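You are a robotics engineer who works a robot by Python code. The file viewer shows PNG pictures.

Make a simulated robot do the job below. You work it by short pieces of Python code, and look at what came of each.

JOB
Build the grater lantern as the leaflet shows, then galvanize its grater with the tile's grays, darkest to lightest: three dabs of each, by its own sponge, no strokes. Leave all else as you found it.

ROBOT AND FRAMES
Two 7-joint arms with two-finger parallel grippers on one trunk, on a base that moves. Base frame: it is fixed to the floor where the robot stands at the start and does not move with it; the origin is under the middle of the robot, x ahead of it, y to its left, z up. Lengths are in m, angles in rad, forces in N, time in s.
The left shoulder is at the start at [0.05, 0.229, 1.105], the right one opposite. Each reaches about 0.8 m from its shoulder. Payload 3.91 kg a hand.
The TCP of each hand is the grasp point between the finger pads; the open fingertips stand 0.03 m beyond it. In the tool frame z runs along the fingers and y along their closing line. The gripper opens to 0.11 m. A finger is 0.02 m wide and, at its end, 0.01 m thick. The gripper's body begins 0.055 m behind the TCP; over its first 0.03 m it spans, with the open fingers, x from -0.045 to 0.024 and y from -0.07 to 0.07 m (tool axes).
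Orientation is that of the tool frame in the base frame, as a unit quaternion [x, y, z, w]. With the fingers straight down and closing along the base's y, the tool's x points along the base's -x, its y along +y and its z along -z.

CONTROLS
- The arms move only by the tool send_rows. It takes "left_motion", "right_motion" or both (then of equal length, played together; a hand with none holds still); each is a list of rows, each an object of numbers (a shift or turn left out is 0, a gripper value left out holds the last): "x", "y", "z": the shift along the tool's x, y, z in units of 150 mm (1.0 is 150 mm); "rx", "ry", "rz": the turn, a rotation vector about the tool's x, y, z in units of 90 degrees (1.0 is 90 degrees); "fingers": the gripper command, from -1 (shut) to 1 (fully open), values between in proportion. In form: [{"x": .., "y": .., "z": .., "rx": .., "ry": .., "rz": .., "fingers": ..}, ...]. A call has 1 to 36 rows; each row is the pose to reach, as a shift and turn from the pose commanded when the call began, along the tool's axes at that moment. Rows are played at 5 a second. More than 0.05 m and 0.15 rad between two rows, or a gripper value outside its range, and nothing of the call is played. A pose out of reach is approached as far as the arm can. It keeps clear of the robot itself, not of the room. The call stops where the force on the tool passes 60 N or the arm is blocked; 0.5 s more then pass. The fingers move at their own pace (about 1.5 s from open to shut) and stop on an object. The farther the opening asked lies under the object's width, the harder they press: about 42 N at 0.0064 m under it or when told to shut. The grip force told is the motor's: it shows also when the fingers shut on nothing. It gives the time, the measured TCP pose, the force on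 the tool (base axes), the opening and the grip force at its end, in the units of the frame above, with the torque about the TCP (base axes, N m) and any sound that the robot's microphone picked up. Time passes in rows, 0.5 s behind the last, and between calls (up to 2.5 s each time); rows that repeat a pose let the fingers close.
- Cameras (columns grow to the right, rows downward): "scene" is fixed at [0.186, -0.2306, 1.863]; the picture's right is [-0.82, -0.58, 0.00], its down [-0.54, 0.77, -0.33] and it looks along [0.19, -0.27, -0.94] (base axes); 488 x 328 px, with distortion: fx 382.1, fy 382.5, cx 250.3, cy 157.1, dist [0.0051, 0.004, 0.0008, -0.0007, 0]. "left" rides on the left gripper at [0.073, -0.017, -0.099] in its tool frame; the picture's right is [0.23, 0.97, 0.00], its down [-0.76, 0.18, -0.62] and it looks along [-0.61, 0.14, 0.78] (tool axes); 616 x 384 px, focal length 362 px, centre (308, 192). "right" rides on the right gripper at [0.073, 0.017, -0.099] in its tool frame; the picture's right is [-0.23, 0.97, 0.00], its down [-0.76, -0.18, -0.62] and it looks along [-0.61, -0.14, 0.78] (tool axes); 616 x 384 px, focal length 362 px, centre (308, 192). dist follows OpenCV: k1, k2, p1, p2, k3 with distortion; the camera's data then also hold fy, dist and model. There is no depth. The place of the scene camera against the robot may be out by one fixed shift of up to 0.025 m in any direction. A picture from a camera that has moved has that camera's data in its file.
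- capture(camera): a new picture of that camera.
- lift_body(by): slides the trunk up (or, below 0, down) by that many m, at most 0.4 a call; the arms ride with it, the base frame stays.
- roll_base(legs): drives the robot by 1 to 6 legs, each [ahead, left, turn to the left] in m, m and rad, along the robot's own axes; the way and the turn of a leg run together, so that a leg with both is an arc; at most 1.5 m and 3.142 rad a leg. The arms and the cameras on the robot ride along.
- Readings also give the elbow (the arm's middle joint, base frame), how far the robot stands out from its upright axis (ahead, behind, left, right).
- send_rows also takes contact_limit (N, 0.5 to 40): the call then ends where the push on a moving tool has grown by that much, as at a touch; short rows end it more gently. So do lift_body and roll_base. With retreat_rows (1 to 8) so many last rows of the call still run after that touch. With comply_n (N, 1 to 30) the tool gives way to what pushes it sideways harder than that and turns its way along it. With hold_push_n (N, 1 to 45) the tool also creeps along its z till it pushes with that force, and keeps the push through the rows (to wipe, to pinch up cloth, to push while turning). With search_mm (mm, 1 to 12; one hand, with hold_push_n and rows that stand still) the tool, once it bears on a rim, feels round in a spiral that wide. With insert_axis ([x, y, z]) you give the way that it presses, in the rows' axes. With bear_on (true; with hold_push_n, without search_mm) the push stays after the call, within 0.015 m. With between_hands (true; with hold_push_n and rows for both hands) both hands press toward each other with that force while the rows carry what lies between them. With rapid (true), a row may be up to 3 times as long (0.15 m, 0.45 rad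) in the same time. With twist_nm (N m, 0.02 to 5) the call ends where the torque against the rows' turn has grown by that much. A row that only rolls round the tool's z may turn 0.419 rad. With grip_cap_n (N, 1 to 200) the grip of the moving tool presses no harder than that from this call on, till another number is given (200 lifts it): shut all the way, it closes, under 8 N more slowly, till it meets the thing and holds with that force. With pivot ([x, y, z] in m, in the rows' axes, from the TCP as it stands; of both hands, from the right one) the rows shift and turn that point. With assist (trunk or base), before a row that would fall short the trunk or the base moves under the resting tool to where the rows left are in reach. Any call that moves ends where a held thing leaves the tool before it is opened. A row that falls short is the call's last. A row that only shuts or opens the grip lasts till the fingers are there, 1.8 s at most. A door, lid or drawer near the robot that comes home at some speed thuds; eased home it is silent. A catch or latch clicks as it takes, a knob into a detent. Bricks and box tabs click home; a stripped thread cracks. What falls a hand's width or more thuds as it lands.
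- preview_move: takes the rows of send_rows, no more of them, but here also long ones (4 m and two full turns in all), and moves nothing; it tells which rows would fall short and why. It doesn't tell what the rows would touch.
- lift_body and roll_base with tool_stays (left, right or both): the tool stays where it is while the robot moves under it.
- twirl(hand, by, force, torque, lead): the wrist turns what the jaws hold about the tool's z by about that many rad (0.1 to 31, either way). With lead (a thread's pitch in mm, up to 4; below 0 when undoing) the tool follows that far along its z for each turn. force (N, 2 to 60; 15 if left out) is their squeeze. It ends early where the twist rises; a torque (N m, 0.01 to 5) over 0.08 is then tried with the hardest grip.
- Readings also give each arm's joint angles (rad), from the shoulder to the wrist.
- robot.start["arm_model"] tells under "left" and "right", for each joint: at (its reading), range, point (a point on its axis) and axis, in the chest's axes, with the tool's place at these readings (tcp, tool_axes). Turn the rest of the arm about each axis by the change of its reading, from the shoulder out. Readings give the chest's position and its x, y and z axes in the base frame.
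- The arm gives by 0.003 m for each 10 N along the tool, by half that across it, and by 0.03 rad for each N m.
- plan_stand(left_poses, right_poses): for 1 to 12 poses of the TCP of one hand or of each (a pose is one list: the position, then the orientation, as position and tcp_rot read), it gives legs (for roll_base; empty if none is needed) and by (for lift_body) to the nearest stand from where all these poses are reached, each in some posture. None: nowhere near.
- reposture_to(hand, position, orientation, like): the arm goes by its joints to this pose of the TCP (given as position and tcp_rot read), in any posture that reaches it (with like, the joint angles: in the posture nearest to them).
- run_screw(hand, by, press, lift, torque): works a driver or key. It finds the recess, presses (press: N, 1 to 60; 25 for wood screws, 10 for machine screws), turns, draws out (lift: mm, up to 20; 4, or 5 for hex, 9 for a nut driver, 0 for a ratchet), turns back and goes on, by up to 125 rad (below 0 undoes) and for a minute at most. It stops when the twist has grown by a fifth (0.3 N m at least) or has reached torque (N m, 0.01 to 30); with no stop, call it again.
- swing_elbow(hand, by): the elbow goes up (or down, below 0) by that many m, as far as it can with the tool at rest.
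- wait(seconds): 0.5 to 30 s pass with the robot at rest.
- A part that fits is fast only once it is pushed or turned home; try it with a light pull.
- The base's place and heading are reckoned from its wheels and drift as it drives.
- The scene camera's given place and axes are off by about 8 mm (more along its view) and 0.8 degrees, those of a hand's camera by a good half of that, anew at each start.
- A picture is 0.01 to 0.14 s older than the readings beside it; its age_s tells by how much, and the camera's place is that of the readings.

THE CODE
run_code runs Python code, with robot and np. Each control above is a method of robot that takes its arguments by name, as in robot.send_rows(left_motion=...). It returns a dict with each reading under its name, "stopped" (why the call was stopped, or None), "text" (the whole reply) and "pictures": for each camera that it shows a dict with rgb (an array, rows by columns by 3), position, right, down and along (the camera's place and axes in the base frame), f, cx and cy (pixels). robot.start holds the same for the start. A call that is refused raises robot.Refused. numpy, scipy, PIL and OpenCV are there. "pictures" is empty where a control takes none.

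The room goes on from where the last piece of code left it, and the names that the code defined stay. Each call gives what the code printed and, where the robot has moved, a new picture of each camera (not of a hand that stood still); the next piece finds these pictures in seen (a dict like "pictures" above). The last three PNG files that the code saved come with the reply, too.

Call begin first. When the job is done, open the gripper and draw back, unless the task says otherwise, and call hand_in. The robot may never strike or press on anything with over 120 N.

Request:
begin()

```text
The code runs in /workdir/runs/start0.
time: 0.0
left_position: [0.4452, -0.0416, 1.1107]
left_tcp_rot: [-0.001, 1.0, 0.0, -0.001]
left_wrist_force: [1.2, 0.5, -0.3]
left_torque: [0.01, 0.01, -0.02]
left_opening: 0.11
left_grasp_force: 0.0
left_joint angles: [1.918, 0.058, -1.405, 1.258, -1.286, 1.845, -1.873]
left_elbow: [0.3417, 0.2273, 1.2141]
right_position: [0.2848, -0.3048, 1.0813]
right_tcp_rot: [0.001, 1.0, 0.0, -0.001]
right_wrist_force: [-0.3, 0.0, 0.4]
right_torque: [-0.01, -0.02, -0.03]
right_opening: 0.1097
right_grasp_force: 0.1
right_joint angles: [-0.063, 1.95, 0.557, 2.257, -0.97, 1.676, -2.3]
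right_elbow: [0.0746, -0.5141, 1.2256]
trunk travel left (down, up): [-0.325, 0.178]
robot x, y, heading: [-0.0007, -0.001, -0.001]
stands out: [0.49, 0.295, 0.295, 0.585]
chest position: [0.001, -0.0007, 1.1045]
chest axes: [[1.0, 0.0, 0.0], [0.0, 1.0, 0.0], [0.0, 0.0, 1.0]]
at 0 s; pictures: scene, right, left
```

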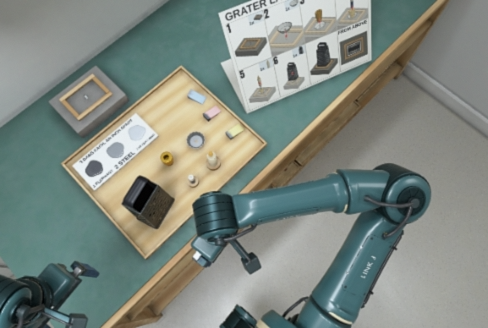

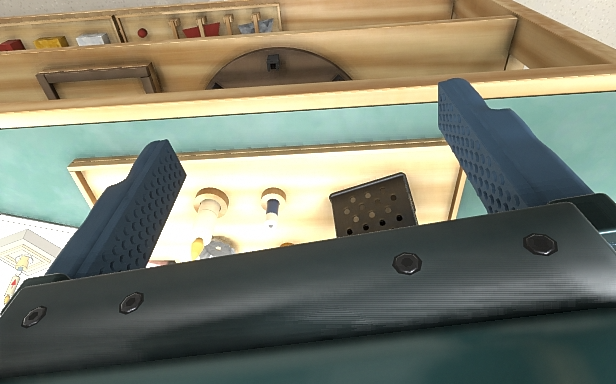

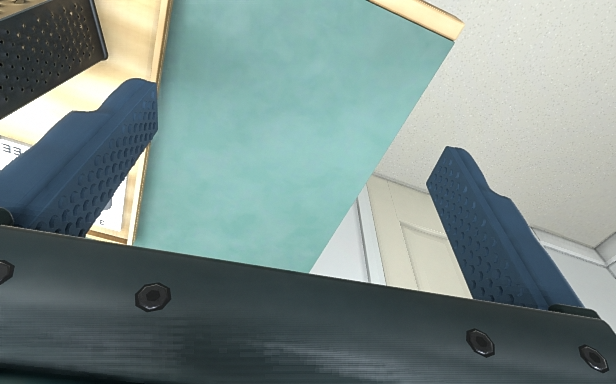

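```python
import cv2, json
from PIL import Image
st=robot.start
print(st.keys())
for k,v in st['pictures'].items():
    print(k,{a:(b if a!='rgb' else b.shape) for a,b in v.items()})
print(st['arm_model'])
im=st['pictures']['scene']['rgb']
Image.fromarray(im).resize((488*3,328*3),Image.LANCZOS).save('a.png')
```

```text
dict_keys(['stopped', 'text', 'time', 'left_position', 'left_tcp_rot', 'left_wrist_force', 'left_torque', 'left_opening', 'left_grasp_force', 'left_joint angles', 'left_elbow', 'right_position', 'right_tcp_rot', 'right_wrist_force', 'right_torque', 'right_opening', 'right_grasp_force', 'right_joint angles', 'right_elbow', 'trunk travel left (down, up)', 'robot x, y, heading', 'stands out', 'chest position', 'chest axes', 'pictures', 'arm_model'])
scene {'position': array([ 0.186 , -0.2306,  1.863 ]), 'right': array([-0.8173, -0.5762,  0.    ]), 'down': array([-0.543 ,  0.7703, -0.3344]), 'along': array([ 0.1927, -0.2733, -0.9424]), 'f': 382.1, 'cx': 250.3, 'cy': 157.1, 'fy': 382.5, 'dist': array([ 0.0051,  0.004 ,  0.0008, -0.0007,  0.    ]), 'model': 'radial', 'age_s': 0.042, 'rgb': (328, 488, 3)}
right {'position': array([ 0.2128, -0.2875,  1.179 ]), 'right': array([2.284e-01, 9.736e-01, 8.000e-04]), 'down': array([ 0.7607, -0.179 ,  0.6239]), 'along': array([ 0.6076, -0.1419, -0.7815]), 'f': 362.1, 'cx': 308.0, 'cy': 192.0, 'age_s': 0.043, 'rgb': (384, 616, 3)}
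left {'position': array([ 0.3708, -0.0579,  1.2079]), 'right': array([-2.275e-01,  9.738e-01, -1.000e-04]), 'down': array([0.7611, 0.178 , 0.6237]), 'along': array([ 0.6074,  0.1418, -0.7816]), 'f': 362.1, 'cx': 308.0, 'cy': 192.0, 'age_s': 0.045, 'rgb': (384, 616, 3)}
{'left': {'at': [1.91881, 0.0576, -1.40551, 1.25821, -1.28596, 1.84446, -1.87221], 'range': [[-1.15192, 2.96706], [-0.40143, 2.56563], [-2.56563, 2.56563], [0.03491, 2.51327], [-2.86234, 2.86234], [-2.00713, 2.00713], [-3.00197, 3.00197]], 'point': [[0.05, 0.1646, 0.0], [0.05, 0.229, 0.0], [0.1373, 0.2344, 0.0317], [0.3409, 0.2272, 0.1091], [0.3862, 0.1461, 0.1404], [0.4446, -0.0415, 0.1956], [0.4446, -0.0415, 0.1406]], 'axis': [[0.0, -1.0, 0.0], [-0.3411, 0.0, 0.94], [-0.9385, -0.0576, -0.3405], [0.3454, -0.1643, -0.924], [-0.2861, 0.9193, -0.2703], [0.9548, 0.2971, -0.0001], [0.0001, 0.0, 1.0]], 'slides': [False, False, False, False, False, False, False], 'tcp': [0.4445, -0.0415, 0.0056], 'tool_axes': [[-1.0, -0.0002, 0.0001], [-0.0002, 1.0, 0.0], [-0.0001, 0.0, -1.0]]}, 'right': {'at': [-0.06301, 1.94918, 0.55711, 2.25741, -0.9704, 1.67517, -2.30122], 'range': [[-1.15192, 2.96706], [-0.40143, 2.56563], [-2.56563, 2.56563], [0.03491, 2.51327], [-2.86234, 2.86234], [-2.00713, 2.00713], [-3.00197, 3.00197]], 'point': [[0.05, -0.1646, 0.0], [0.05, -0.229, 0.0], [0.0522, -0.3154, 0.0343], [0.0748, -0.5132, 0.123], [0.15, -0.454, 0.1443], [0.2856, -0.303, 0.1655], [0.2856, -0.3031, 0.1105]], 'axis': [[0.0, -1.0, 0.0], [-0.998, 0.0, 0.0629], [0.0232, -0.9293, 0.3687], [-0.478, 0.3135, 0.8205], [0.6644, 0.7401, 0.1043], [-0.7441, 0.6681, -0.0003], [0.0003, -0.0001, -1.0]], 'slides': [False, False, False, False, False, False, False], 'tcp': [0.2856, -0.3031, -0.0245], 'tool_axes': [[-1.0, 0.0012, -0.0003], [0.0012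, 1.0, -0.0001], [0.0003, -0.0001, -1.0]]}}
at 0 s; pictures: a.png
```

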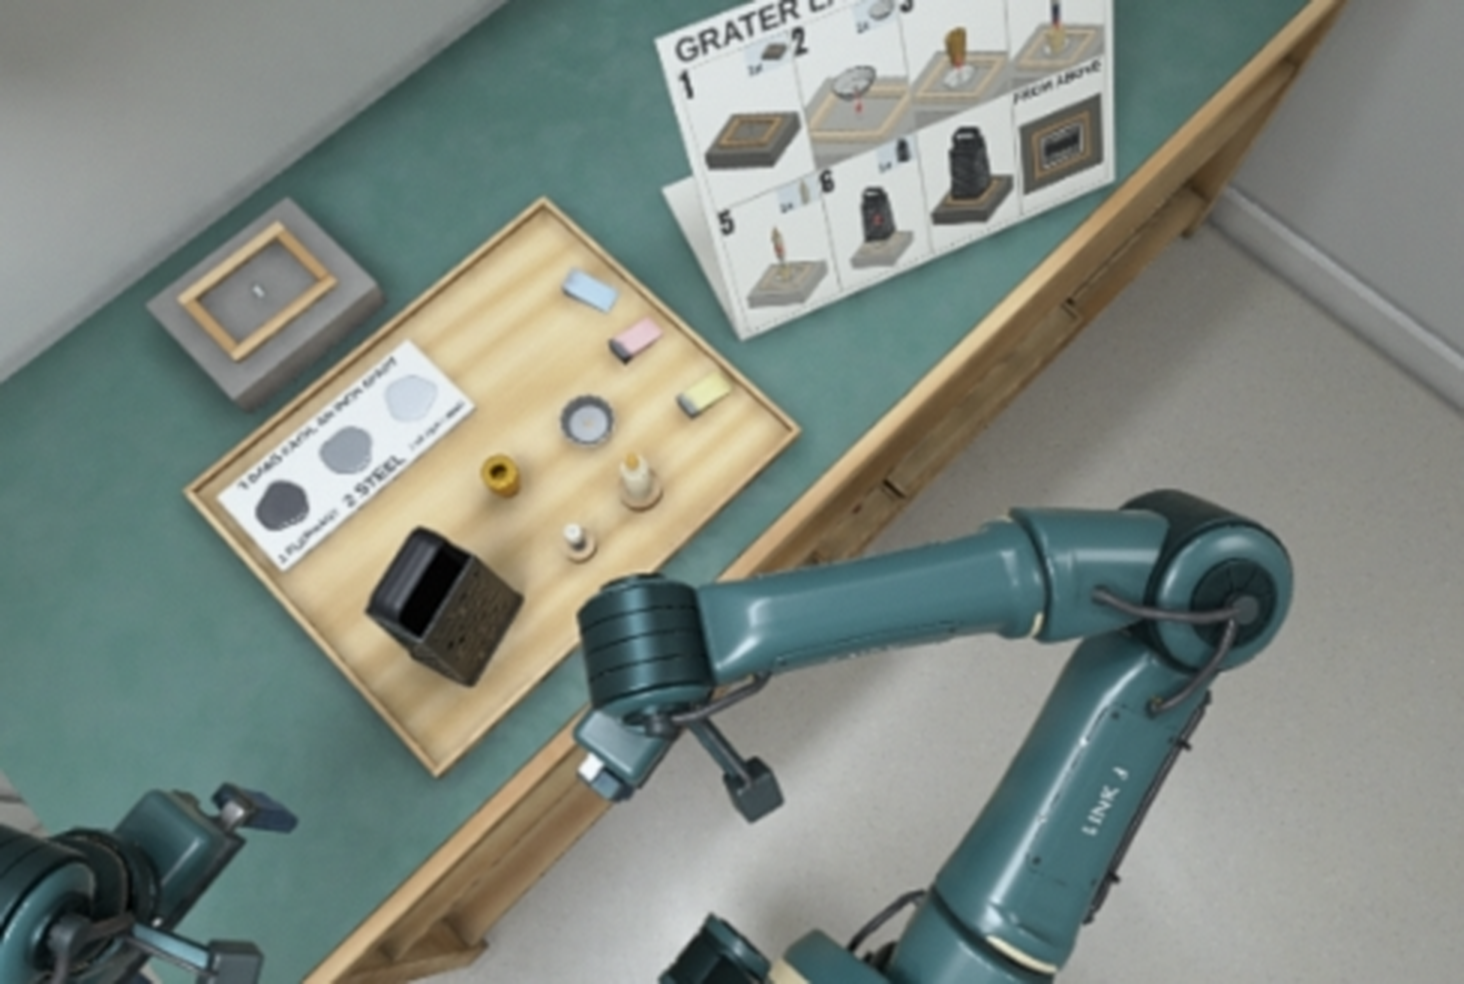

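```python
from scipy.spatial.transform import Rotation as Rot, Slerp
np.set_printoptions(precision=4,suppress=True)
def ray(p,u,v):
    if 'dist' in p and p.get('dist') is not None:
        K=np.array([[p['f'],0,p['cx']],[0,p.get('fy',p['f']),p['cy']],[0,0,1]])
        x,y=cv2.undistortPoints(np.array([[[u,v]]],float),K,np.array(p['dist']))[0,0]
    else:
        x=(u-p['cx'])/p['f'];y=(v-p['cy'])/p['f']
    d=np.array(p['along'])+x*np.array(p['right'])+y*np.array(p['down'])
    return np.array(p['position']),d/np.linalg.norm(d)
def onz(p,u,v,z):
    o,d=ray(p,u,v);return o+d*(z-o[2])/d[2]
def proj(p,X):
    r=np.array(X)-p['position'];z=r@p['along']
    return np.array([p['cx']+p['f']*(r@p['right'])/z,p['cy']+p.get('fy',p['f'])*(r@p['down'])/z])
def tri(obs):
    A=np.zeros((3,3));b=np.zeros(3);R=[]
    for p,u,v in obs:
        o,d=ray(p,u,v);M=np.eye(3)-np.outer(d,d);A+=M;b+=M@o;R.append((o,M))
    X=np.linalg.solve(A,b)
    return X,[round(float(np.linalg.norm(M@(X-o))),4) for o,M in R]
S0=st['pictures']['scene'];R0=st['pictures']['right'];L0=st['pictures']['left']
print(tri([(S0,800/3,430/3),(R0,68,166)]))
print(tri([(S0,640/3,490/3),(R0,211,200)]))
print(tri([(S0,580/3,547/3),(R0,273,198)]))
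def crop(p,box,s,name):
    im=Image.fromarray(p['rgb'] if isinstance(p,dict) else p).crop(box)
    im.resize((int(im.width*s),int(im.height*s)),Image.LANCZOS).save(name)
crop(R0,(0,0,616,384),2.5,'a.png')
crop(S0,(200,0,400,120),7,'b.png')
```

```text
(array([ 0.3725, -0.5841,  0.8599]), [0.0052, 0.0052])
(array([ 0.4642, -0.4584,  0.8427]), [0.0086, 0.0086])
(array([ 0.479 , -0.3842,  0.8391]), [0.009, 0.009])
at 0 s; pictures: a.png, b.png
```

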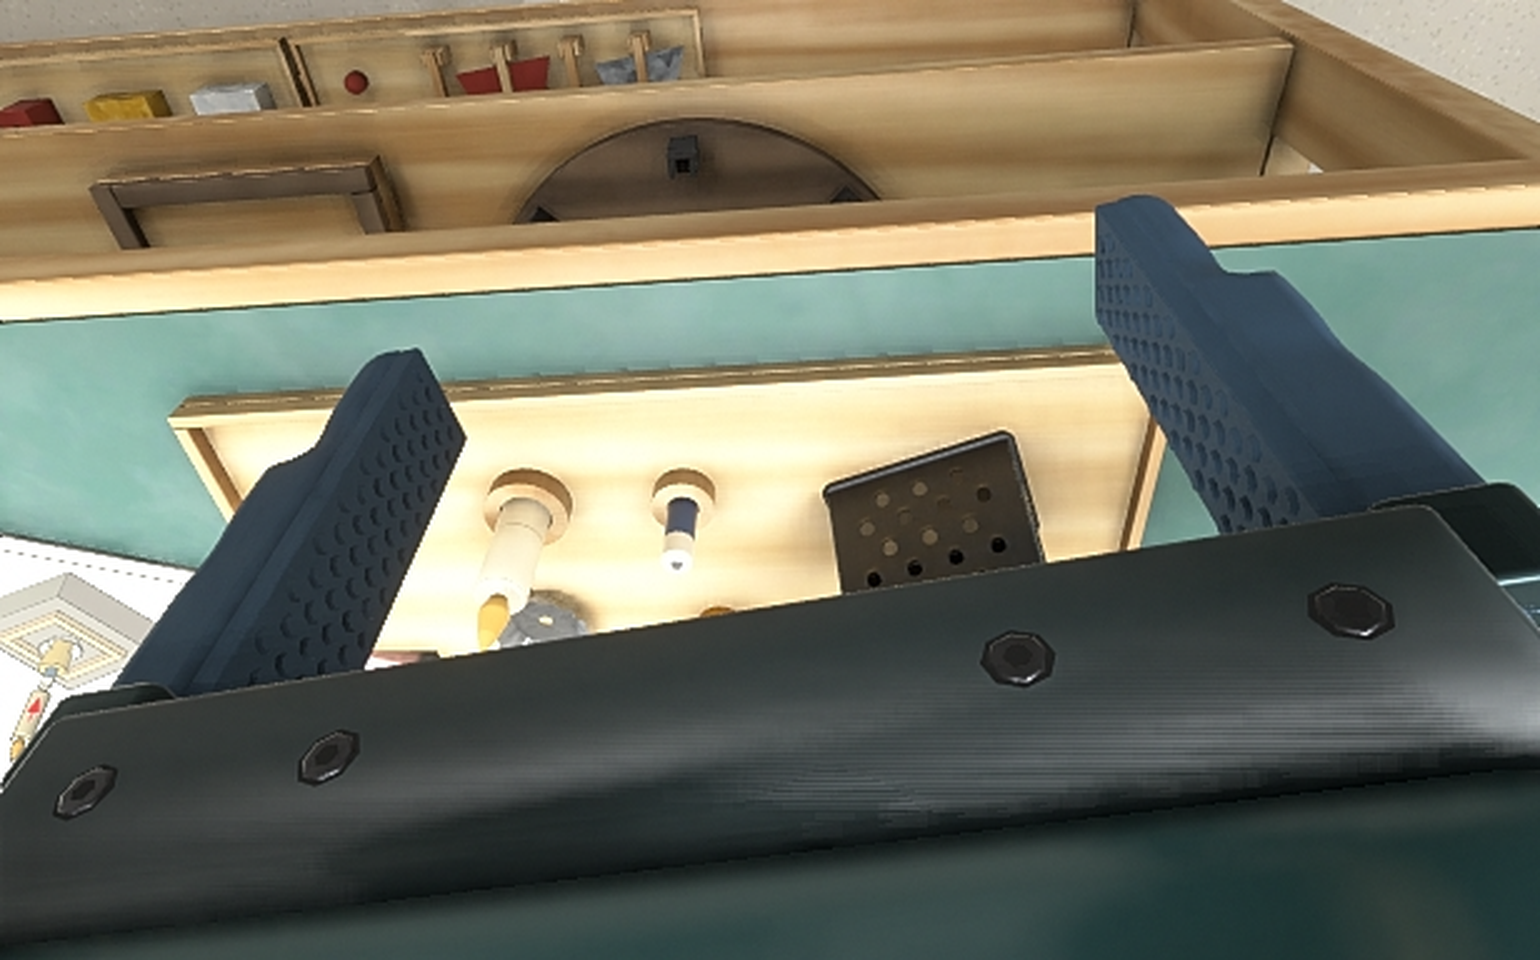

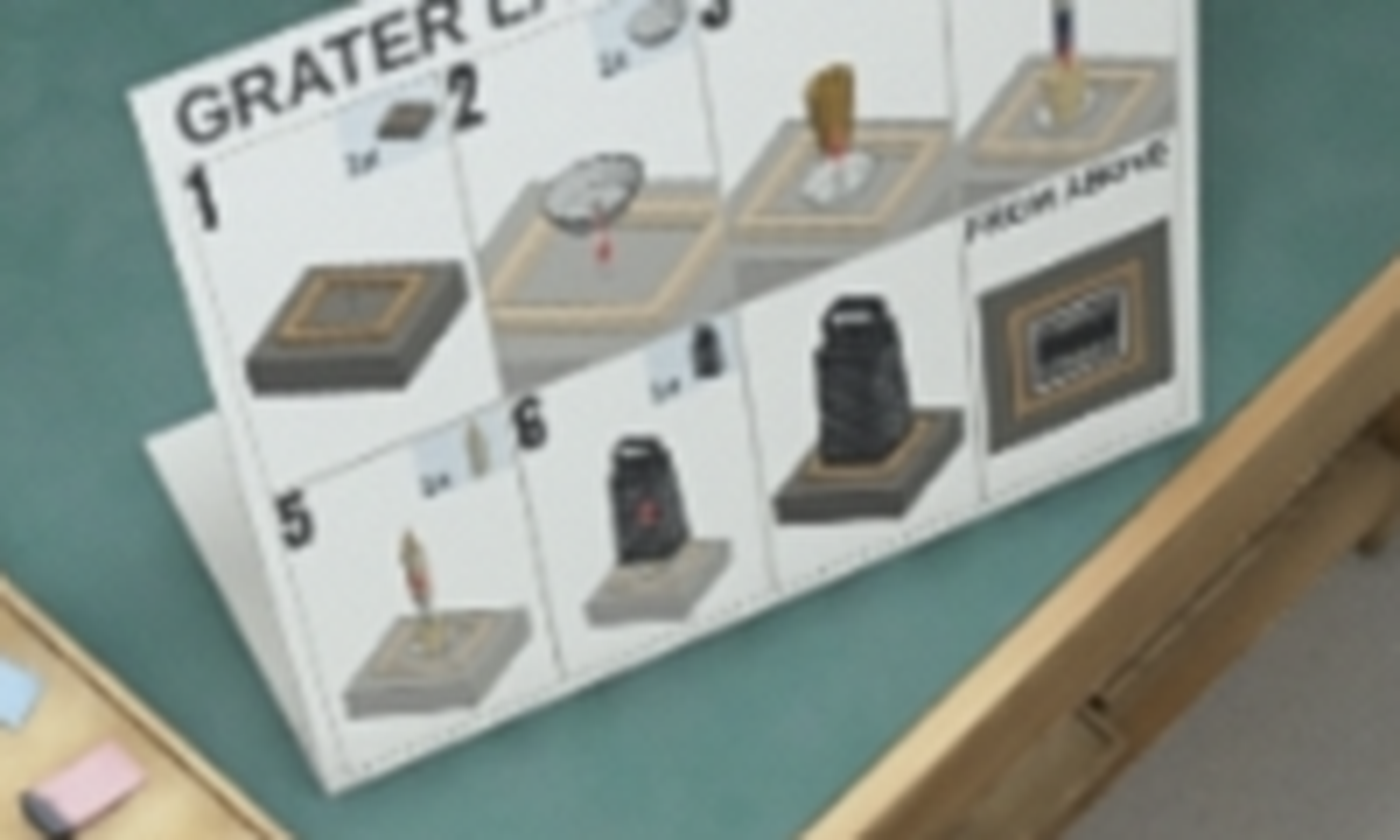

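```python
pts={'tray_nr':(800,430,.85),'tray_fr':(545,198,.85),'tray_fl':(185,492,.85),'tray_nl':(435,775,.85),
'block_pin':(260,293,.87),'blk1':(148,305,.87),'blk2':(287,198,.87),'blk3':(383,290,.87),'blk4':(245,400,.87),
'dark':(281,505,.84),'mid':(345,449,.84),'light':(411,398,.84),'tin':(587,420,.85),'brass':(502,482,.84),'candle':(640,490,.84),'batt':(580,547,.84),
'blue':(590,290,.85),'pink':(637,340,.85),'yel':(705,394,.85),'grater1':(523,600,.84),'grater2':(472,686,.84),
'leaf_bl':(742,340,.83),'leaf_br':(1114,181,.83),'leaf_back':(662,188,.83),'edge1':(1300,30,.83),'edge2':(330,960,.83),'back1':(0,382,.83),'back2':(505,0,.83)}
for k,(u,v,z) in pts.items(): print(k,onz(S0,u/3,v/3,z))
print(onz(S0,655/3,38/3,1.0))
```

```text
tray_nr [ 0.379  -0.5852  0.85  ]
tray_fr [ 0.7363 -0.6455  0.85  ]
tray_fl [ 0.8114 -0.2048  0.85  ]
tray_nl [ 0.4554 -0.1435  0.85  ]
block_pin [ 0.8845 -0.3941  0.87  ]
blk1 [ 0.9636 -0.3224  0.87  ]
blk2 [ 0.9364 -0.4883  0.87  ]
blk3 [ 0.7893 -0.4653  0.87  ]
blk4 [ 0.8179 -0.3032  0.87  ]
dark [ 0.7353 -0.2468  0.84  ]
mid [ 0.7241 -0.3231  0.84  ]
light [ 0.7075 -0.3993  0.84  ]
tin [ 0.5506 -0.4768  0.85  ]
brass [ 0.5809 -0.3833  0.84  ]
candle [ 0.4698 -0.4519  0.84  ]
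batt [ 0.4816 -0.3756  0.84  ]
blue [ 0.6337 -0.5884  0.85  ]
pink [ 0.5625 -0.5714  0.85  ]
yel [ 0.4745 -0.5633  0.85  ]
grater1 [ 0.4932 -0.3063  0.84  ]
grater2 [ 0.4811 -0.2198  0.84  ]
leaf_bl [ 0.4844 -0.6385  0.83  ]
leaf_br [ 0.2717 -1.0144  0.83  ]
leaf_back [ 0.6547 -0.7338  0.83  ]
edge1 [ 0.1989 -1.3034  0.83  ]
edge2 [0.4349 0.0212 0.83  ]
back1 [ 1.0519 -0.1826  0.83  ]
back2 [ 0.9438 -0.8286  0.83  ]
[ 0.6788 -0.7763  1.    ]
at 0 s; pictures: none, as the robot has not moved
```

```python
last=dict(st)
def upd(r,show=True):
    global last
    last={**last,**{k:v for k,v in r.items() if k!='pictures'}}
    if r.get('stopped'): print('STOPPED:',r['stopped'])
    return r
def pose(h):
    return np.array(last[h+'_position'],float),Rot.from_quat(last[h+'_tcp_rot'])
def status(h='right'):
    p,R=pose(h)
    print(h,'p',p,'z',R.as_matrix()[:,2],'y',R.as_matrix()[:,1],'F',last[h+'_wrist_force'],'T',last[h+'_torque'],'open',last[h+'_opening'],'grip',last[h+'_grasp_force'],'t',last['time'])
def mkrow(p0,R0,p,R,f=None):
    d=R0.inv().apply(np.array(p)-p0)/0.15; r=(R0.inv()*R).as_rotvec()/(np.pi/2)
    row=dict(x=float(d[0]),y=float(d[1]),z=float(d[2]),rx=float(r[0]),ry=float(r[1]),rz=float(r[2]))
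    if f is not None: row['fingers']=float(f)
    return row
def path(p0,R0,wps,step=0.03,astep=0.12):
    out=[];pa,Ra=p0,R0
    for pb,Rb in wps:
        pb=np.array(pb,float); Rb=Ra if Rb is None else Rb
        rv=(Ra.inv()*Rb).as_rotvec()
        n=max(1,int(np.ceil(max(np.linalg.norm(pb-pa)/step,np.linalg.norm(rv)/astep))))
        for i in range(1,n+1):
            out.append((pa+(pb-pa)*i/n,Ra*Rot.from_rotvec(rv*i/n)))
        pa,Ra=pb,Rb
    return out
def go(h,wps,f=None,step=0.03,astep=0.12,hold=0,**kw):
    p0,R0=pose(h); P=path(p0,R0,wps,step,astep); P+= [P[-1]]*hold
    r=None
    while P:
        p0,R0=pose(h); c,P=P[:36],P[36:]
        r=upd(robot.send_rows(**{h+'_motion':[mkrow(p0,R0,p,R,f) for p,R in c]},**kw))
        if r.get('stopped'): break
    return r
def prev(h,wps):
    p0,R0=pose(h); P=path(p0,R0,wps,0.06,0.25)
    r=robot.preview_move(**{h+'_motion':[mkrow(p0,R0,p,R) for p,R in P[:36]]})
    print(r['text']);return r
CAM={'right':(np.array([0.073,0.017,-0.099]),),'left':(np.array([0.073,-0.017,-0.099]),)}
CAMT={}
for h in ('left','right'):
    p,R=pose(h);c=st['pictures'][h]
    CAMT[h]=dict(pos=R.inv().apply(c['position']-p),right=R.inv().apply(c['right']),down=R.inv().apply(c['down']),along=R.inv().apply(c['along']))
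print(CAMT)
def RZX(z,x):
    z=np.array(z,float);z/=np.linalg.norm(z);x=np.array(x,float);x=x-z*(x@z);x/=np.linalg.norm(x)
    return Rot.from_matrix(np.c_[x,np.cross(z,x),z])
def lookpose(h,cam,target,imgdown,px=(308,120)):
    # tool pose that puts the camera at cam with target at pixel px and picture-down along imgdown
    T=CAMT[h]; v=T['along']+(px[0]-308)/362*T['right']+(px[1]-192)/362*T['down']
    A=RZX(v,T['down']);B=RZX(np.array(target)-np.array(cam),imgdown)
    R=B*A.inv(); return np.array(cam)-R.apply(T['pos']),R
# FK / IK
AM=st['arm_model']
def fk(h,q,full=False):
    m=AM[h];R=np.eye(3);t=np.zeros(3);P=[]
    for i in range(7):
        a=np.array(m['axis'][i]);a/=np.linalg.norm(a);pt=np.array(m['point'][i])
        P.append((R@pt+t,R@a))
        Ri=Rot.from_rotvec(a*(q[i]-m['at'][i])).as_matrix()
        t=t+R@(pt-Ri@pt);R=R@Ri
    p=R@np.array(m['tcp'])+t;Rt=R@np.array(m['tool_axes']).T
    return (p,Rt,P) if full else (p,Rt)
from scipy.optimize import least_squares
def ik(h,p,R,q0=None,chest=None,hd=None,margin=0.05,w=0.003):
    chest=np.array(last['chest position']) if chest is None else np.array(chest)
    hd=last['robot x, y, heading'][2] if hd is None else hd
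    C=Rot.from_euler('z',hd);pl=C.inv().apply(np.array(p)-chest);Rl=(C.inv()*R).as_matrix()
    rg=np.array(AM[h]['range']);lo=rg[:,0]+margin;hi=rg[:,1]-margin
    q0=np.clip(np.array(last[h+'_joint angles'] if q0 is None else q0),lo+1e-3,hi-1e-3)
    def res(q):
        a,B=fk(h,q);return np.r_[a-pl,0.3*Rot.from_matrix(B@Rl.T).as_rotvec(),w*(q-q0)]
    s=least_squares(res,q0,bounds=(lo,hi));r=res(s.x)
    return s.x,np.linalg.norm(r[:3]),np.linalg.norm(r[3:6])/0.3
pL,RL=lookpose('right',(0.17,-0.70,1.16),(0.45,-0.87,0.94),(0,0,1))
print(pL,RL.as_matrix(),ik('right',pL,RL))
prev('right',[(pL,RL)])
pL2,RL2=lookpose('right',(0.17,-0.70,1.16),(0.45,-0.87,0.94),(0,0,-1))
print(pL2,RL2.as_matrix(),ik('right',pL2,RL2))
```

```text
{'left': {'pos': array([ 0.0746, -0.0162, -0.0971]), 'right': array([0.2256, 0.9743, 0.0006]), 'down': array([-0.7602,  0.1765, -0.6252]), 'along': array([-0.6092,  0.1406,  0.7804])}, 'right': {'pos': array([ 0.0722,  0.0172, -0.0976]), 'right': array([-0.2265,  0.9741, -0.0013]), 'down': array([-0.7598, -0.1775, -0.6254]), 'along': array([-0.6094, -0.1407,  0.7803])}}
[ 0.2654 -0.7585  1.11  ] [[-0.8483  0.3361  0.4091]
 [ 0.2501  0.9354 -0.2499]
 [-0.4667 -0.1097 -0.8776]] (array([ 0.9795,  2.0651, -0.8334,  1.578 , -1.5699,  1.2481, -2.952 ]), np.float64(0.054754569429842186), np.float64(0.24405894187887006))
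right hand would fall short: row 5, 6, 7, 8 (row 5: joint 7 at its end (1 is at the shoulder); short by 0.011 m and 0.017 rad; another posture of the arm reaches the last pose; with assist the robot looks for a place from which the rows are in reach)
[ 0.246  -0.7456  1.0753] [[ 0.2104 -0.4828  0.8501]
 [ 0.1372 -0.8464 -0.5146]
 [ 0.9679  0.2249 -0.1118]] (array([-1.1019,  2.5156, -0.9143,  1.8332, -2.8123,  1.58  , -2.7854]), np.float64(0.056953442747970054), np.float64(0.7255784159555609))
at 0 s; pictures: scene
```

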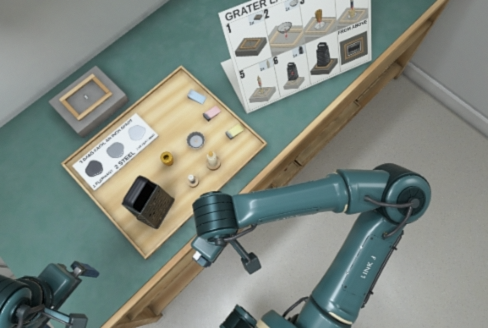

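```python
rng=np.random.default_rng(0)
def ikall(h,p,R,n=12,**kw):
    rg=np.array(AM[h]['range']);out=[]
    for i in range(n):
        q0=None if i==0 else rng.uniform(rg[:,0]*0.8+rg[:,1]*0.2,rg[:,0]*0.2+rg[:,1]*0.8)
        q,e,a=ik(h,p,R,q0,w=0.001,**kw)
        if e<0.002 and a<0.01:
            el=fk(h,q,True)[2][3][0]
            out.append((q,el,min((q-rg[:,0]).min(),(rg[:,1]-q).min())))
    return out
for nm,cam,tg,dn in [('a',(0.17,-0.70,1.16),(0.45,-0.87,0.94),(0,0,-1)),('b',(0.2,-0.72,1.2),(0.45,-0.87,0.94),(0,0,-1)),('c',(0.17,-0.70,1.16),(0.45,-0.87,0.94),(0,0,1))]:
    p,R=lookpose('right',cam,tg,dn);print(nm,p)
    for o in ikall('right',p,R): print('  ',o)
print(robot.start['text'])
```

```text
a [ 0.246  -0.7456  1.0753]
   (array([ 0.4279,  0.6593,  1.4835,  1.7602,  0.7966, -1.5105,  2.1591]), array([ 0.1483, -0.4347, -0.2111]), np.float64(0.4966756139766777))
   (array([ 0.7649,  0.6398,  1.5107,  1.7605, -2.5734,  1.6865, -1.1968]), array([ 0.2149, -0.4301, -0.1699]), np.float64(0.2889342075614185))
   (array([ 0.117 ,  0.6833,  1.4672,  1.7606, -2.1687,  1.316 , -0.8208]), array([ 0.0787, -0.4401, -0.2261]), np.float64(0.6911344474919769))
   (array([-0.756 ,  0.7534,  1.4758,  1.7607, -1.7804,  0.6924, -0.5122]), array([-0.0943, -0.4556, -0.156 ]), np.float64(0.39592992215779244))
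   (array([ 0.0058,  0.6924,  1.4637,  1.7606, -2.1123,  1.2411, -0.7706]), array([ 0.0536, -0.4422, -0.2259]), np.float64(0.7500002629278892))
   (array([-0.5852,  0.7409,  1.4677,  1.7606, -1.8503,  0.8182, -0.5582]), array([-0.0671, -0.4529, -0.1807]), np.float64(0.5667023606923426))
   (array([ 0.09  ,  0.6855,  1.4662,  1.7606, -2.1548,  1.298 , -0.8083]), array([ 0.0726, -0.4406, -0.2263]), np.float64(0.70757072257955))
   (array([ 1.1061,  2.3511, -1.5448,  1.7608, -1.6601, -0.2607,  0.1137]), array([-0.1321, -0.4634,  0.0918]), np.float64(0.21454201846558885))
   (array([ 1.4722,  2.3495, -1.5849,  1.7598, -0.2699,  0.0518, -1.482 ]), array([-0.1526, -0.4637,  0.0197]), np.float64(0.216154821612633))
   (array([ 1.8436,  0.636 ,  1.6242,  1.7605, -0.3547, -1.7862,  1.0583]), array([ 0.279 , -0.4292,  0.0631]), np.float64(0.22096180591687165))
   (array([ 1.5492,  2.3505, -1.5931,  1.7602, -0.9864,  0.0863, -0.8085]), array([-0.1537, -0.4635,  0.0039]), np.float64(0.21511813748698527))
b [ 0.2656 -0.7588  1.104 ]
   (array([ 2.1028,  0.59  ,  1.5374,  1.6631, -0.6904, -1.5798,  1.0353]), array([ 0.262 , -0.4181,  0.1257]), np.float64(0.4273430437065373))
   (array([-0.4007,  0.9076,  1.4626,  1.6631, -2.    ,  1.1138, -0.5023]), array([-0.0163, -0.4855, -0.1622]), np.float64(0.7512434389902181))
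   (array([ 0.992 ,  0.716 ,  1.3508,  1.6628,  0.2902, -1.7716,  1.9216]), array([ 0.2375, -0.4472, -0.1172]), np.float64(0.2354835090266012))
   (array([ 2.0637,  0.5918,  1.5278,  1.6626,  2.4811,  1.6013, -2.0797]), array([ 0.2664, -0.4185,  0.1173]), np.float64(0.38123302266237946))
   (array([ 2.3735,  0.5899,  1.5986,  1.6625,  2.2574,  1.4159, -2.2696]), array([ 0.2216, -0.4181,  0.177 ]), np.float64(0.5912640070806461))
   (array([ 0.929 ,  0.7267,  1.3466,  1.6628,  0.3436, -1.7561,  1.97  ]), array([ 0.228 , -0.4495, -0.1273]), np.float64(0.2510617787616003))
   (array([ 1.5665,  0.6305,  1.4255,  1.6629, -0.2346, -1.7849,  1.4428]), array([ 0.2888, -0.4277,  0.002 ]), np.float64(0.22221749319614115))
   (array([ 1.7878,  0.6084,  1.4678,  1.6627,  2.7084,  1.7239, -1.8781]), array([ 0.2869, -0.4225,  0.0544]), np.float64(0.15392548199259748))
   (array([ 0.1506,  0.8516,  1.3713,  1.663 , -2.2647,  1.423 , -0.7048]), array([ 0.0824, -0.4752, -0.1867]), np.float64(0.5841205538867433))
   (array([ 2.0704,  0.591 ,  1.5301,  1.663 , -0.6656, -1.5972,  1.0569]), array([ 0.2658, -0.4183,  0.1188]), np.float64(0.40995420461997445))
c [ 0.2654 -0.7585  1.11  ]
   (array([-0.0648,  1.3973,  1.1213,  1.18  ,  0.94  , -1.901 , -0.4536]), array([ 0.0564, -0.5375, -0.0363]), np.float64(0.10612443852688447))
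   (array([ 0.2517,  1.3597,  0.9186,  1.1802,  0.8159, -1.9571, -0.5033]), array([ 0.0741, -0.5355, -0.0448]), np.float64(0.05000000000000293))
   (array([ 1.8045,  1.7491, -1.0839,  1.18  ,  1.2793, -1.7082, -0.3554]), array([ 0.0113, -0.5372,  0.0004]), np.float64(0.29894567669074656))
   (array([2.2975, 0.5714, 1.4411, 1.1793, 1.3857, 1.3886, 1.6246]), array([ 0.2351, -0.4133,  0.1681]), np.float64(0.618559986413431))
   (array([ 0.0163,  2.4301, -1.0652,  1.179 , -0.0319,  0.9238,  2.2317]), array([ 0.056 , -0.4447,  0.2235]), np.float64(0.13554113821900327))
   (array([ 0.253 ,  1.3603,  0.917 ,  1.1798, -2.3252,  1.9571,  2.6386]), array([ 0.0742, -0.5355, -0.0446]), np.float64(0.05000000000524274))
   (array([-0.2766,  1.4111,  1.2727,  1.1801,  1.0039, -1.8689, -0.4306]), array([ 0.0474, -0.5381, -0.0309]), np.float64(0.13819739556485278))
   (array([ 0.173 ,  1.3721,  0.9647,  1.18  , -2.2895,  1.9419,  2.6536]), array([ 0.0691, -0.5362, -0.0425]), np.float64(0.06521376629860387))
   (array([ 1.3993,  1.8081, -0.8419,  1.1801,  1.434 , -1.6061, -0.3331]), array([-0.0053, -0.5338,  0.0231]), np.float64(0.40101160147848947))
   (array([ 1.627 ,  0.7795,  0.969 ,  1.1806, -0.8482, -1.9435, -1.3662]), array([ 0.258 , -0.4586,  0.0231]), np.float64(0.06362294235266175))
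   (array([ 1.4362,  1.8006, -0.8605,  1.18  ,  1.4169, -1.6177, -0.3349]), array([-0.0036, -0.5343,  0.0204]), np.float64(0.3893982370625477))
time: 0.0
left_position: [0.4452, -0.0416, 1.1107]
left_tcp_rot: [-0.001, 1.0, 0.0, -0.001]
left_wrist_force: [1.2, 0.5, -0.3]
left_torque: [0.01, 0.01, -0.02]
left_opening: 0.11
left_grasp_force: 0.0
left_joint angles: [1.918, 0.058, -1.405, 1.258, -1.286, 1.845, -1.873]
left_elbow: [0.3417, 0.2273, 1.2141]
right_position: [0.2848, -0.3048, 1.0813]
right_tcp_rot: [0.001, 1.0, 0.0, -0.001]
right_wrist_force: [-0.3, 0.0, 0.4]
right_torque: [-0.01, -0.02, -0.03]
right_opening: 0.1097
right_grasp_force: 0.1
right_joint angles: [-0.063, 1.95, 0.557, 2.257, -0.97, 1.676, -2.3]
right_elbow: [0.0746, -0.5141, 1.2256]
trunk travel left (down, up): [-0.325, 0.178]
robot x, y, heading: [-0.0007, -0.001, -0.001]
stands out: [0.49, 0.295, 0.295, 0.585]
chest position: [0.001, -0.0007, 1.1045]
chest axes: [[1.0, 0.0, 0.0], [0.0, 1.0, 0.0], [0.0, 0.0, 1.0]]
at 0 s; pictures: none, as the robot has not moved
```

```python
upd(robot.lift_body(by=0.08))
def RD(head,tilt=0.0):
    # fingers down, tool x toward heading 'head' (deg), fingers tilted toward the heading by tilt (deg)
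    h=np.radians(head);t=np.radians(tilt);u=np.array([np.cos(h),np.sin(h),0])
    return RZX(u*np.sin(t)+np.array([0,0,-1])*np.cos(t),u*np.cos(t)+np.array([0,0,1])*np.sin(t))
p,R=pose('right')
pb,Rb=lookpose('right',(0.2,-0.72,1.2),(0.45,-0.87,0.94),(0,0,-1))
W=[(p,RD(100)),(p+[0,-0.1,0],RD(20)),((0.28,-0.6,1.13),RD(-30,20)),(pb,Rb)]
prev('right',W)
```

```text
right hand would fall short: row 14, 15, 16, 17, 18, 19, 20 (row 14: joint 6, 7 at its end (1 is at the shoulder); short by 0.024 m and 2.88 rad; another posture of the arm reaches the last pose; with assist the robot looks for a place from which the rows are in reach)
at 2 s; pictures: scene, right, left
```

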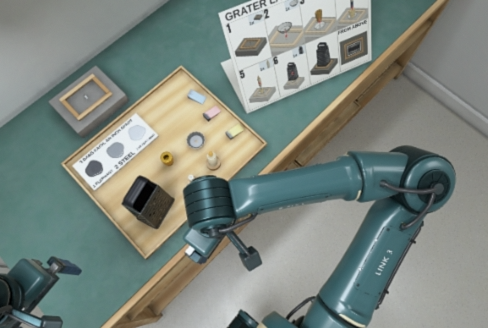

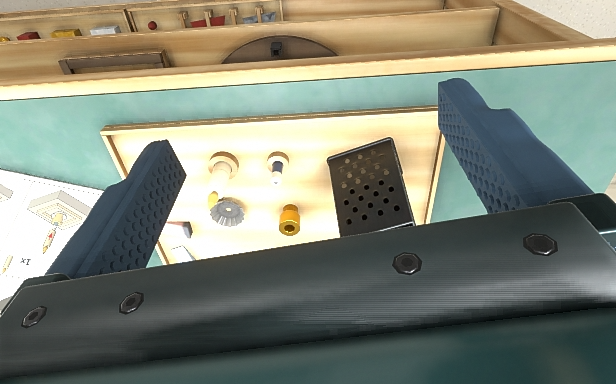

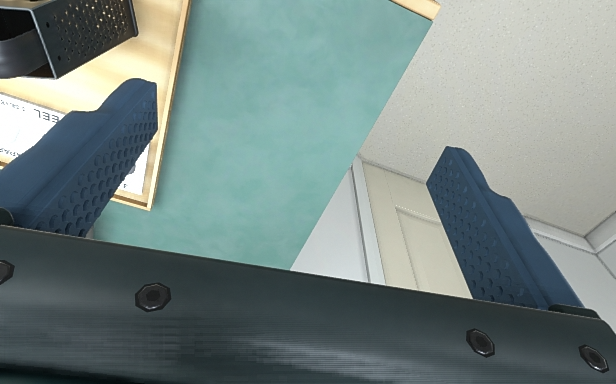

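```python
def go(h,wps,f=None,step=0.03,astep=0.12,hold=0,**kw):
    p0,R0=pose(h); P=path(p0,R0,wps,step,astep); P+= [P[-1]]*hold
    r=None
    while P:
        p0,R0=pose(h); n=0
        while n<min(36,len(P)) and (R0.inv()*P[n][1]).magnitude()<2.4: n+=1
        c,P=P[:n],P[n:]
        r=upd(robot.send_rows(**{h+'_motion':[mkrow(p0,R0,p,R,f) for p,R in c]},**kw))
        if r.get('stopped'): break
    return r
go('right',W[:2]);status();print(last['right_joint angles'])
prev('right',W[2:])
```

```text
right p [ 0.2856 -0.406   1.1593] z [-0.0016 -0.0023 -1.    ] y [ 0.3371 -0.9415  0.0016] F [-0.7, 0.7, -0.1] T [-0.01, 0.01, -0.02] open 0.1097 grip 0.0 t 7.1
[0.403, 2.224, -0.211, 2.105, -0.93, 1.487, -0.044]
every row is in reach
at 7 s; pictures: scene, right
```

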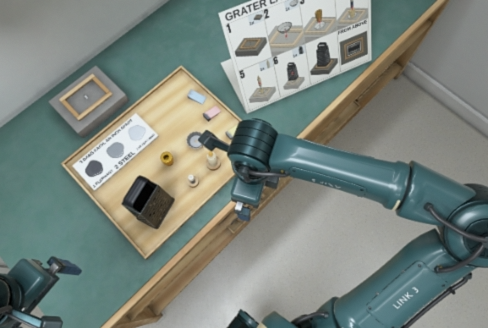

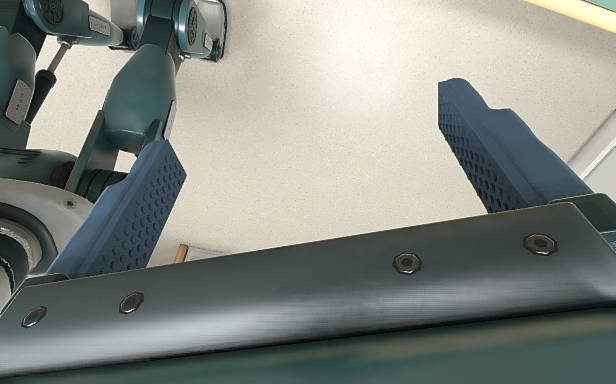

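```python
r=go('right',W[2:]);status();print(last['right_joint angles'],last['stands out'])
crop(r['pictures']['right'],(0,0,616,280),2.6,'a.png')
```

```text
right p [ 0.2685 -0.7578  1.104 ] z [ 0.8348 -0.4933 -0.2445] y [-0.4462 -0.8664  0.2243] F [-0.2, 0.1, 0.4] T [0.03, -0.02, -0.04] open 0.1097 grip 0.0 t 11.0
[1.609, 2.25, -1.681, 1.667, -1.36, 0.175, -0.483] [0.49, 0.295, 0.295, 0.83]
Traceback (most recent call last):
  File "code8", line 3, in <module>
    crop(r['pictures']['right'],(0,0,616,280),2.6,'a.png')
         ~~~~~~~~~~~~~^^^^^^^^^
KeyError: 'right'
at 11 s; pictures: scene, right
```

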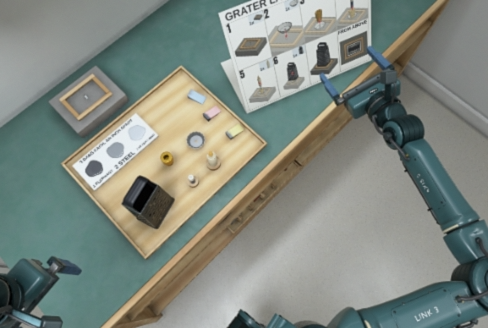

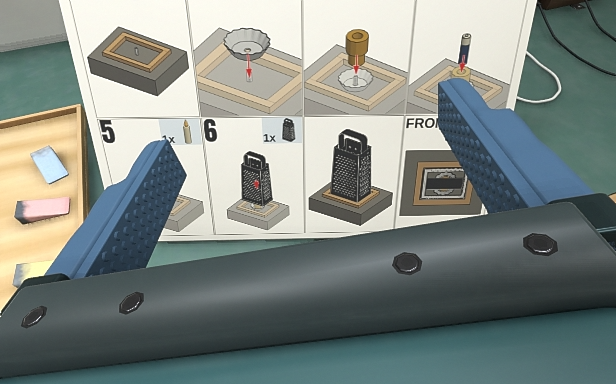

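```python
def cap(c='right'):
    r=robot.capture(camera=c);upd(r);return r['pictures'][c]
A=cap();crop(A,(60,0,560,260),3,'a.png')
pb,Rb=lookpose('right',(0.2,-0.72,1.22),(0.49,-0.89,1.04),(0,0,-1))
go('right',[(pb,Rb)]);status()
B=cap();crop(B,(60,0,560,260),3,'b.png')
```

```text
right p [ 0.2835 -0.7685  1.1455] z [ 0.8609 -0.5087 -0.0081] y [-0.4939 -0.8395  0.2264] F [0.4, 0.6, 0.0] T [-0.02, 0.01, 0.01] open 0.1097 grip 0.1 t 12.0
at 12 s; pictures: scene, right, a.png, b.png
```

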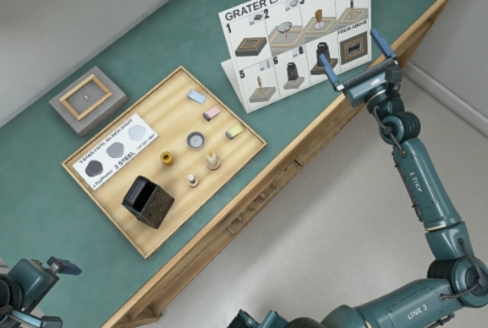

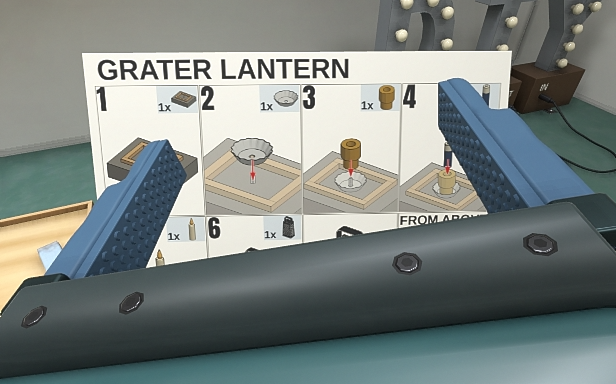

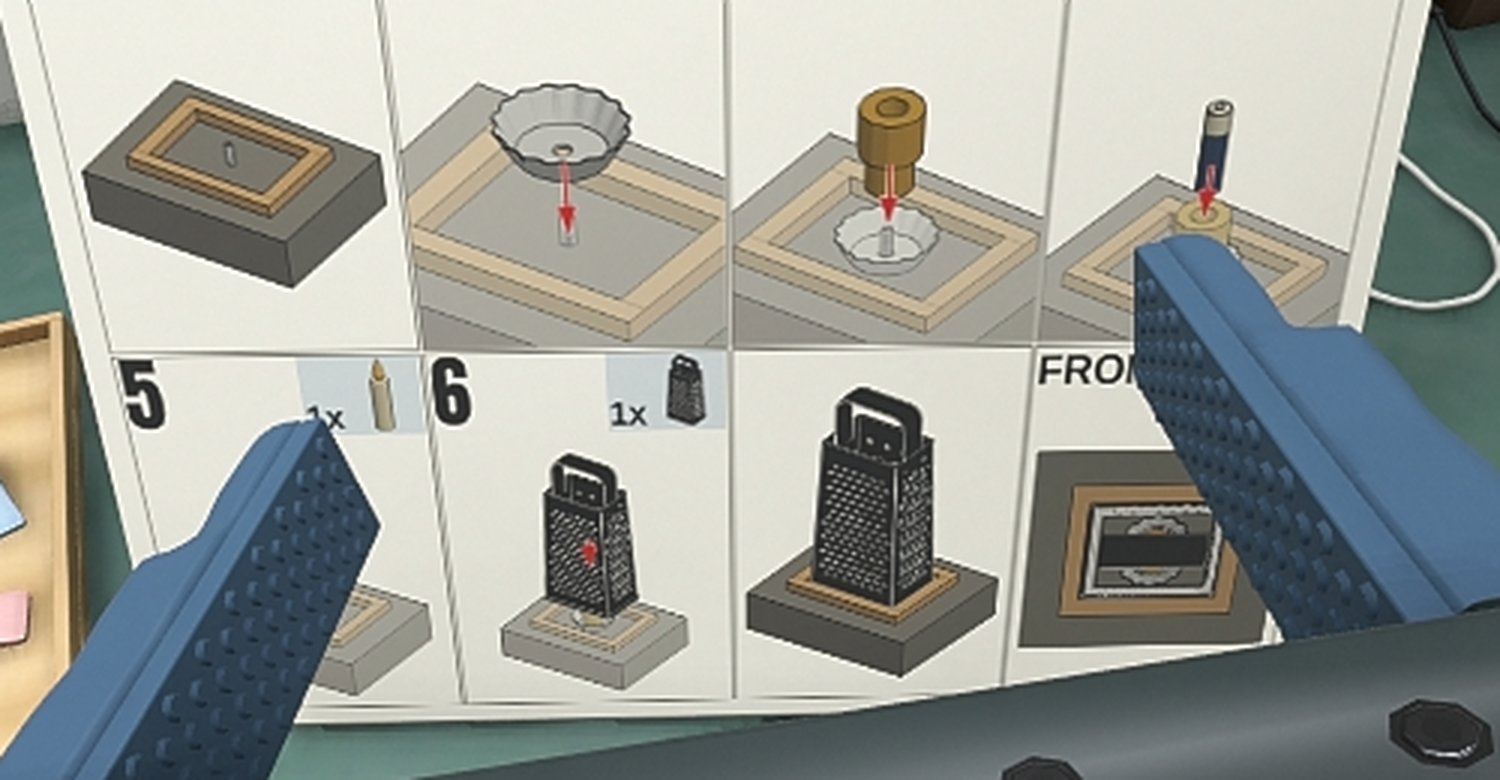

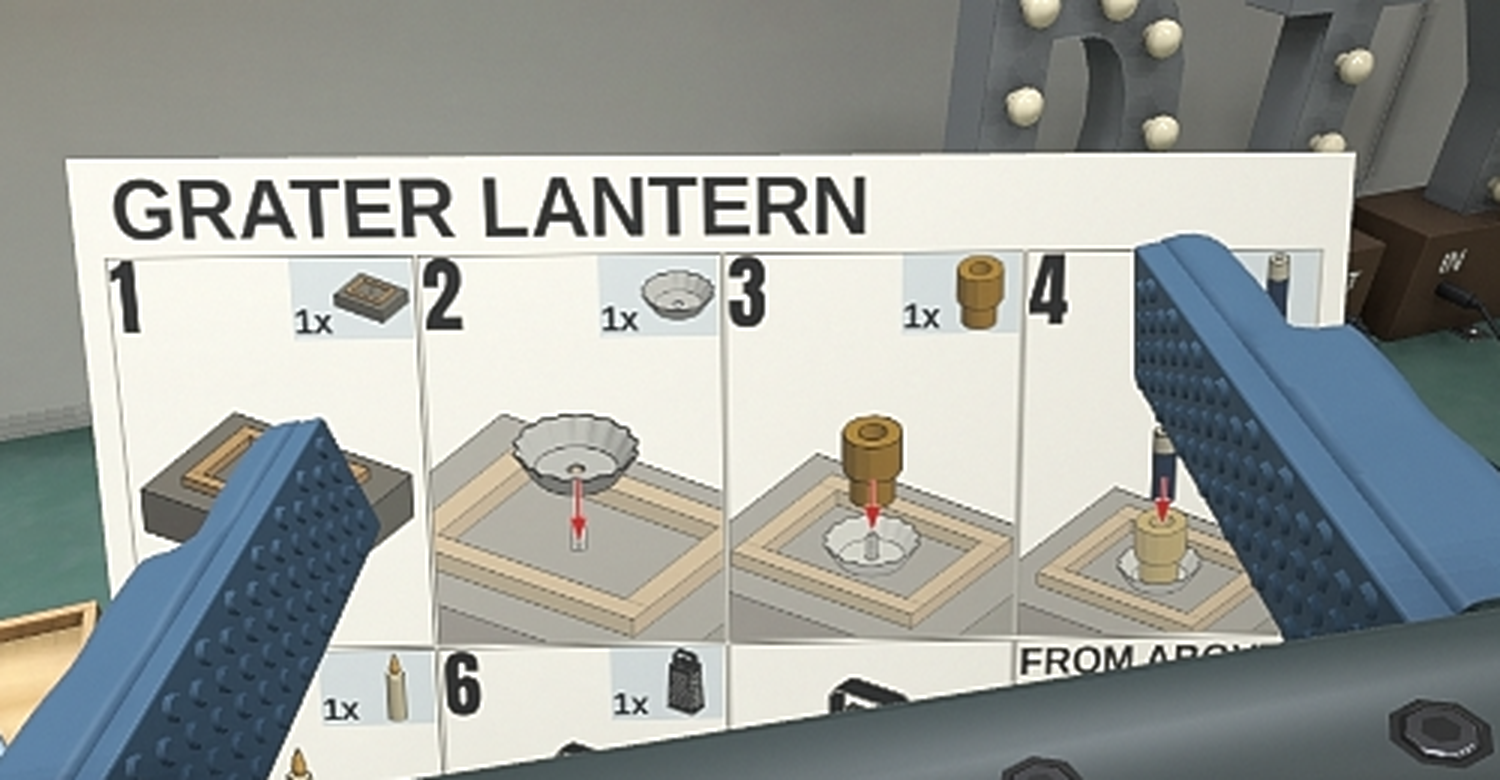

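```python
c1=tri([(A,60+732/3,349/3),(B,60+729/3,642/3)]);c2=tri([(A,60+423/3,352/3),(B,60+436/3,648/3)]);c3=tri([(A,60+1035/3,346/3),(B,60+1014/3,638/3)])
print(c1,c2,c3,tri([(S0,655/3,38/3),(B,60+66/3,158/3)]))
out=[]
for cam,tg in [((0.27,-0.64,1.13),(0.47,-0.72,0.90)),((0.2,-0.87,1.17),(0.385,-1.0,1.0)),((0.17,-0.86,1.11),(0.33,-0.97,0.9))]:
    pb,Rb=lookpose('right',cam,tg,(0,0,-1));print(pb);prev('right',[(pb,Rb)])
```

```text
(array([ 0.4492, -0.8622,  0.9556]), [0.0008, 0.0008]) (array([ 0.4975, -0.7706,  0.9582]), [0.0012, 0.0012]) (array([ 0.391 , -0.9433,  0.9649]), [0.0007, 0.0007]) (array([ 0.6203, -0.7122,  1.1034]), [0.0012, 0.0012])
[ 0.3327 -0.6646  1.0276]
every row is in reach
[ 0.269  -0.9179  1.0807]
every row is in reach
[ 0.2252 -0.8974  1.0071]
every row is in reach
at 12 s; pictures: scene
```

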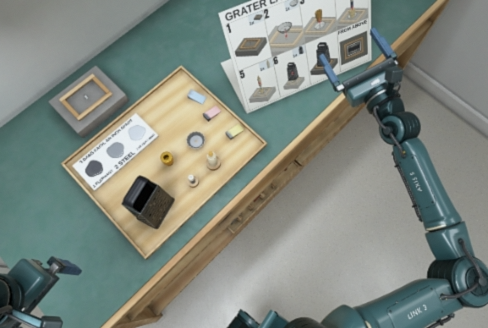

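```python
out=[]
for cam,tg in [((0.2,-0.87,1.17),(0.385,-1.0,1.0)),((0.19,-0.87,1.10),(0.33,-0.97,0.9)),((0.28,-0.64,1.12),(0.47,-0.72,0.90))]:
    pb,Rb=lookpose('right',cam,tg,(0,0,-1));go('right',[(pb,Rb)]);out.append(cap())
for i,o in enumerate(out): crop(o,(130,0,500,250),4,'abc'[i]+'.png')
```

```text
at 18 s; pictures: scene, right, a.png, b.png, c.png
```

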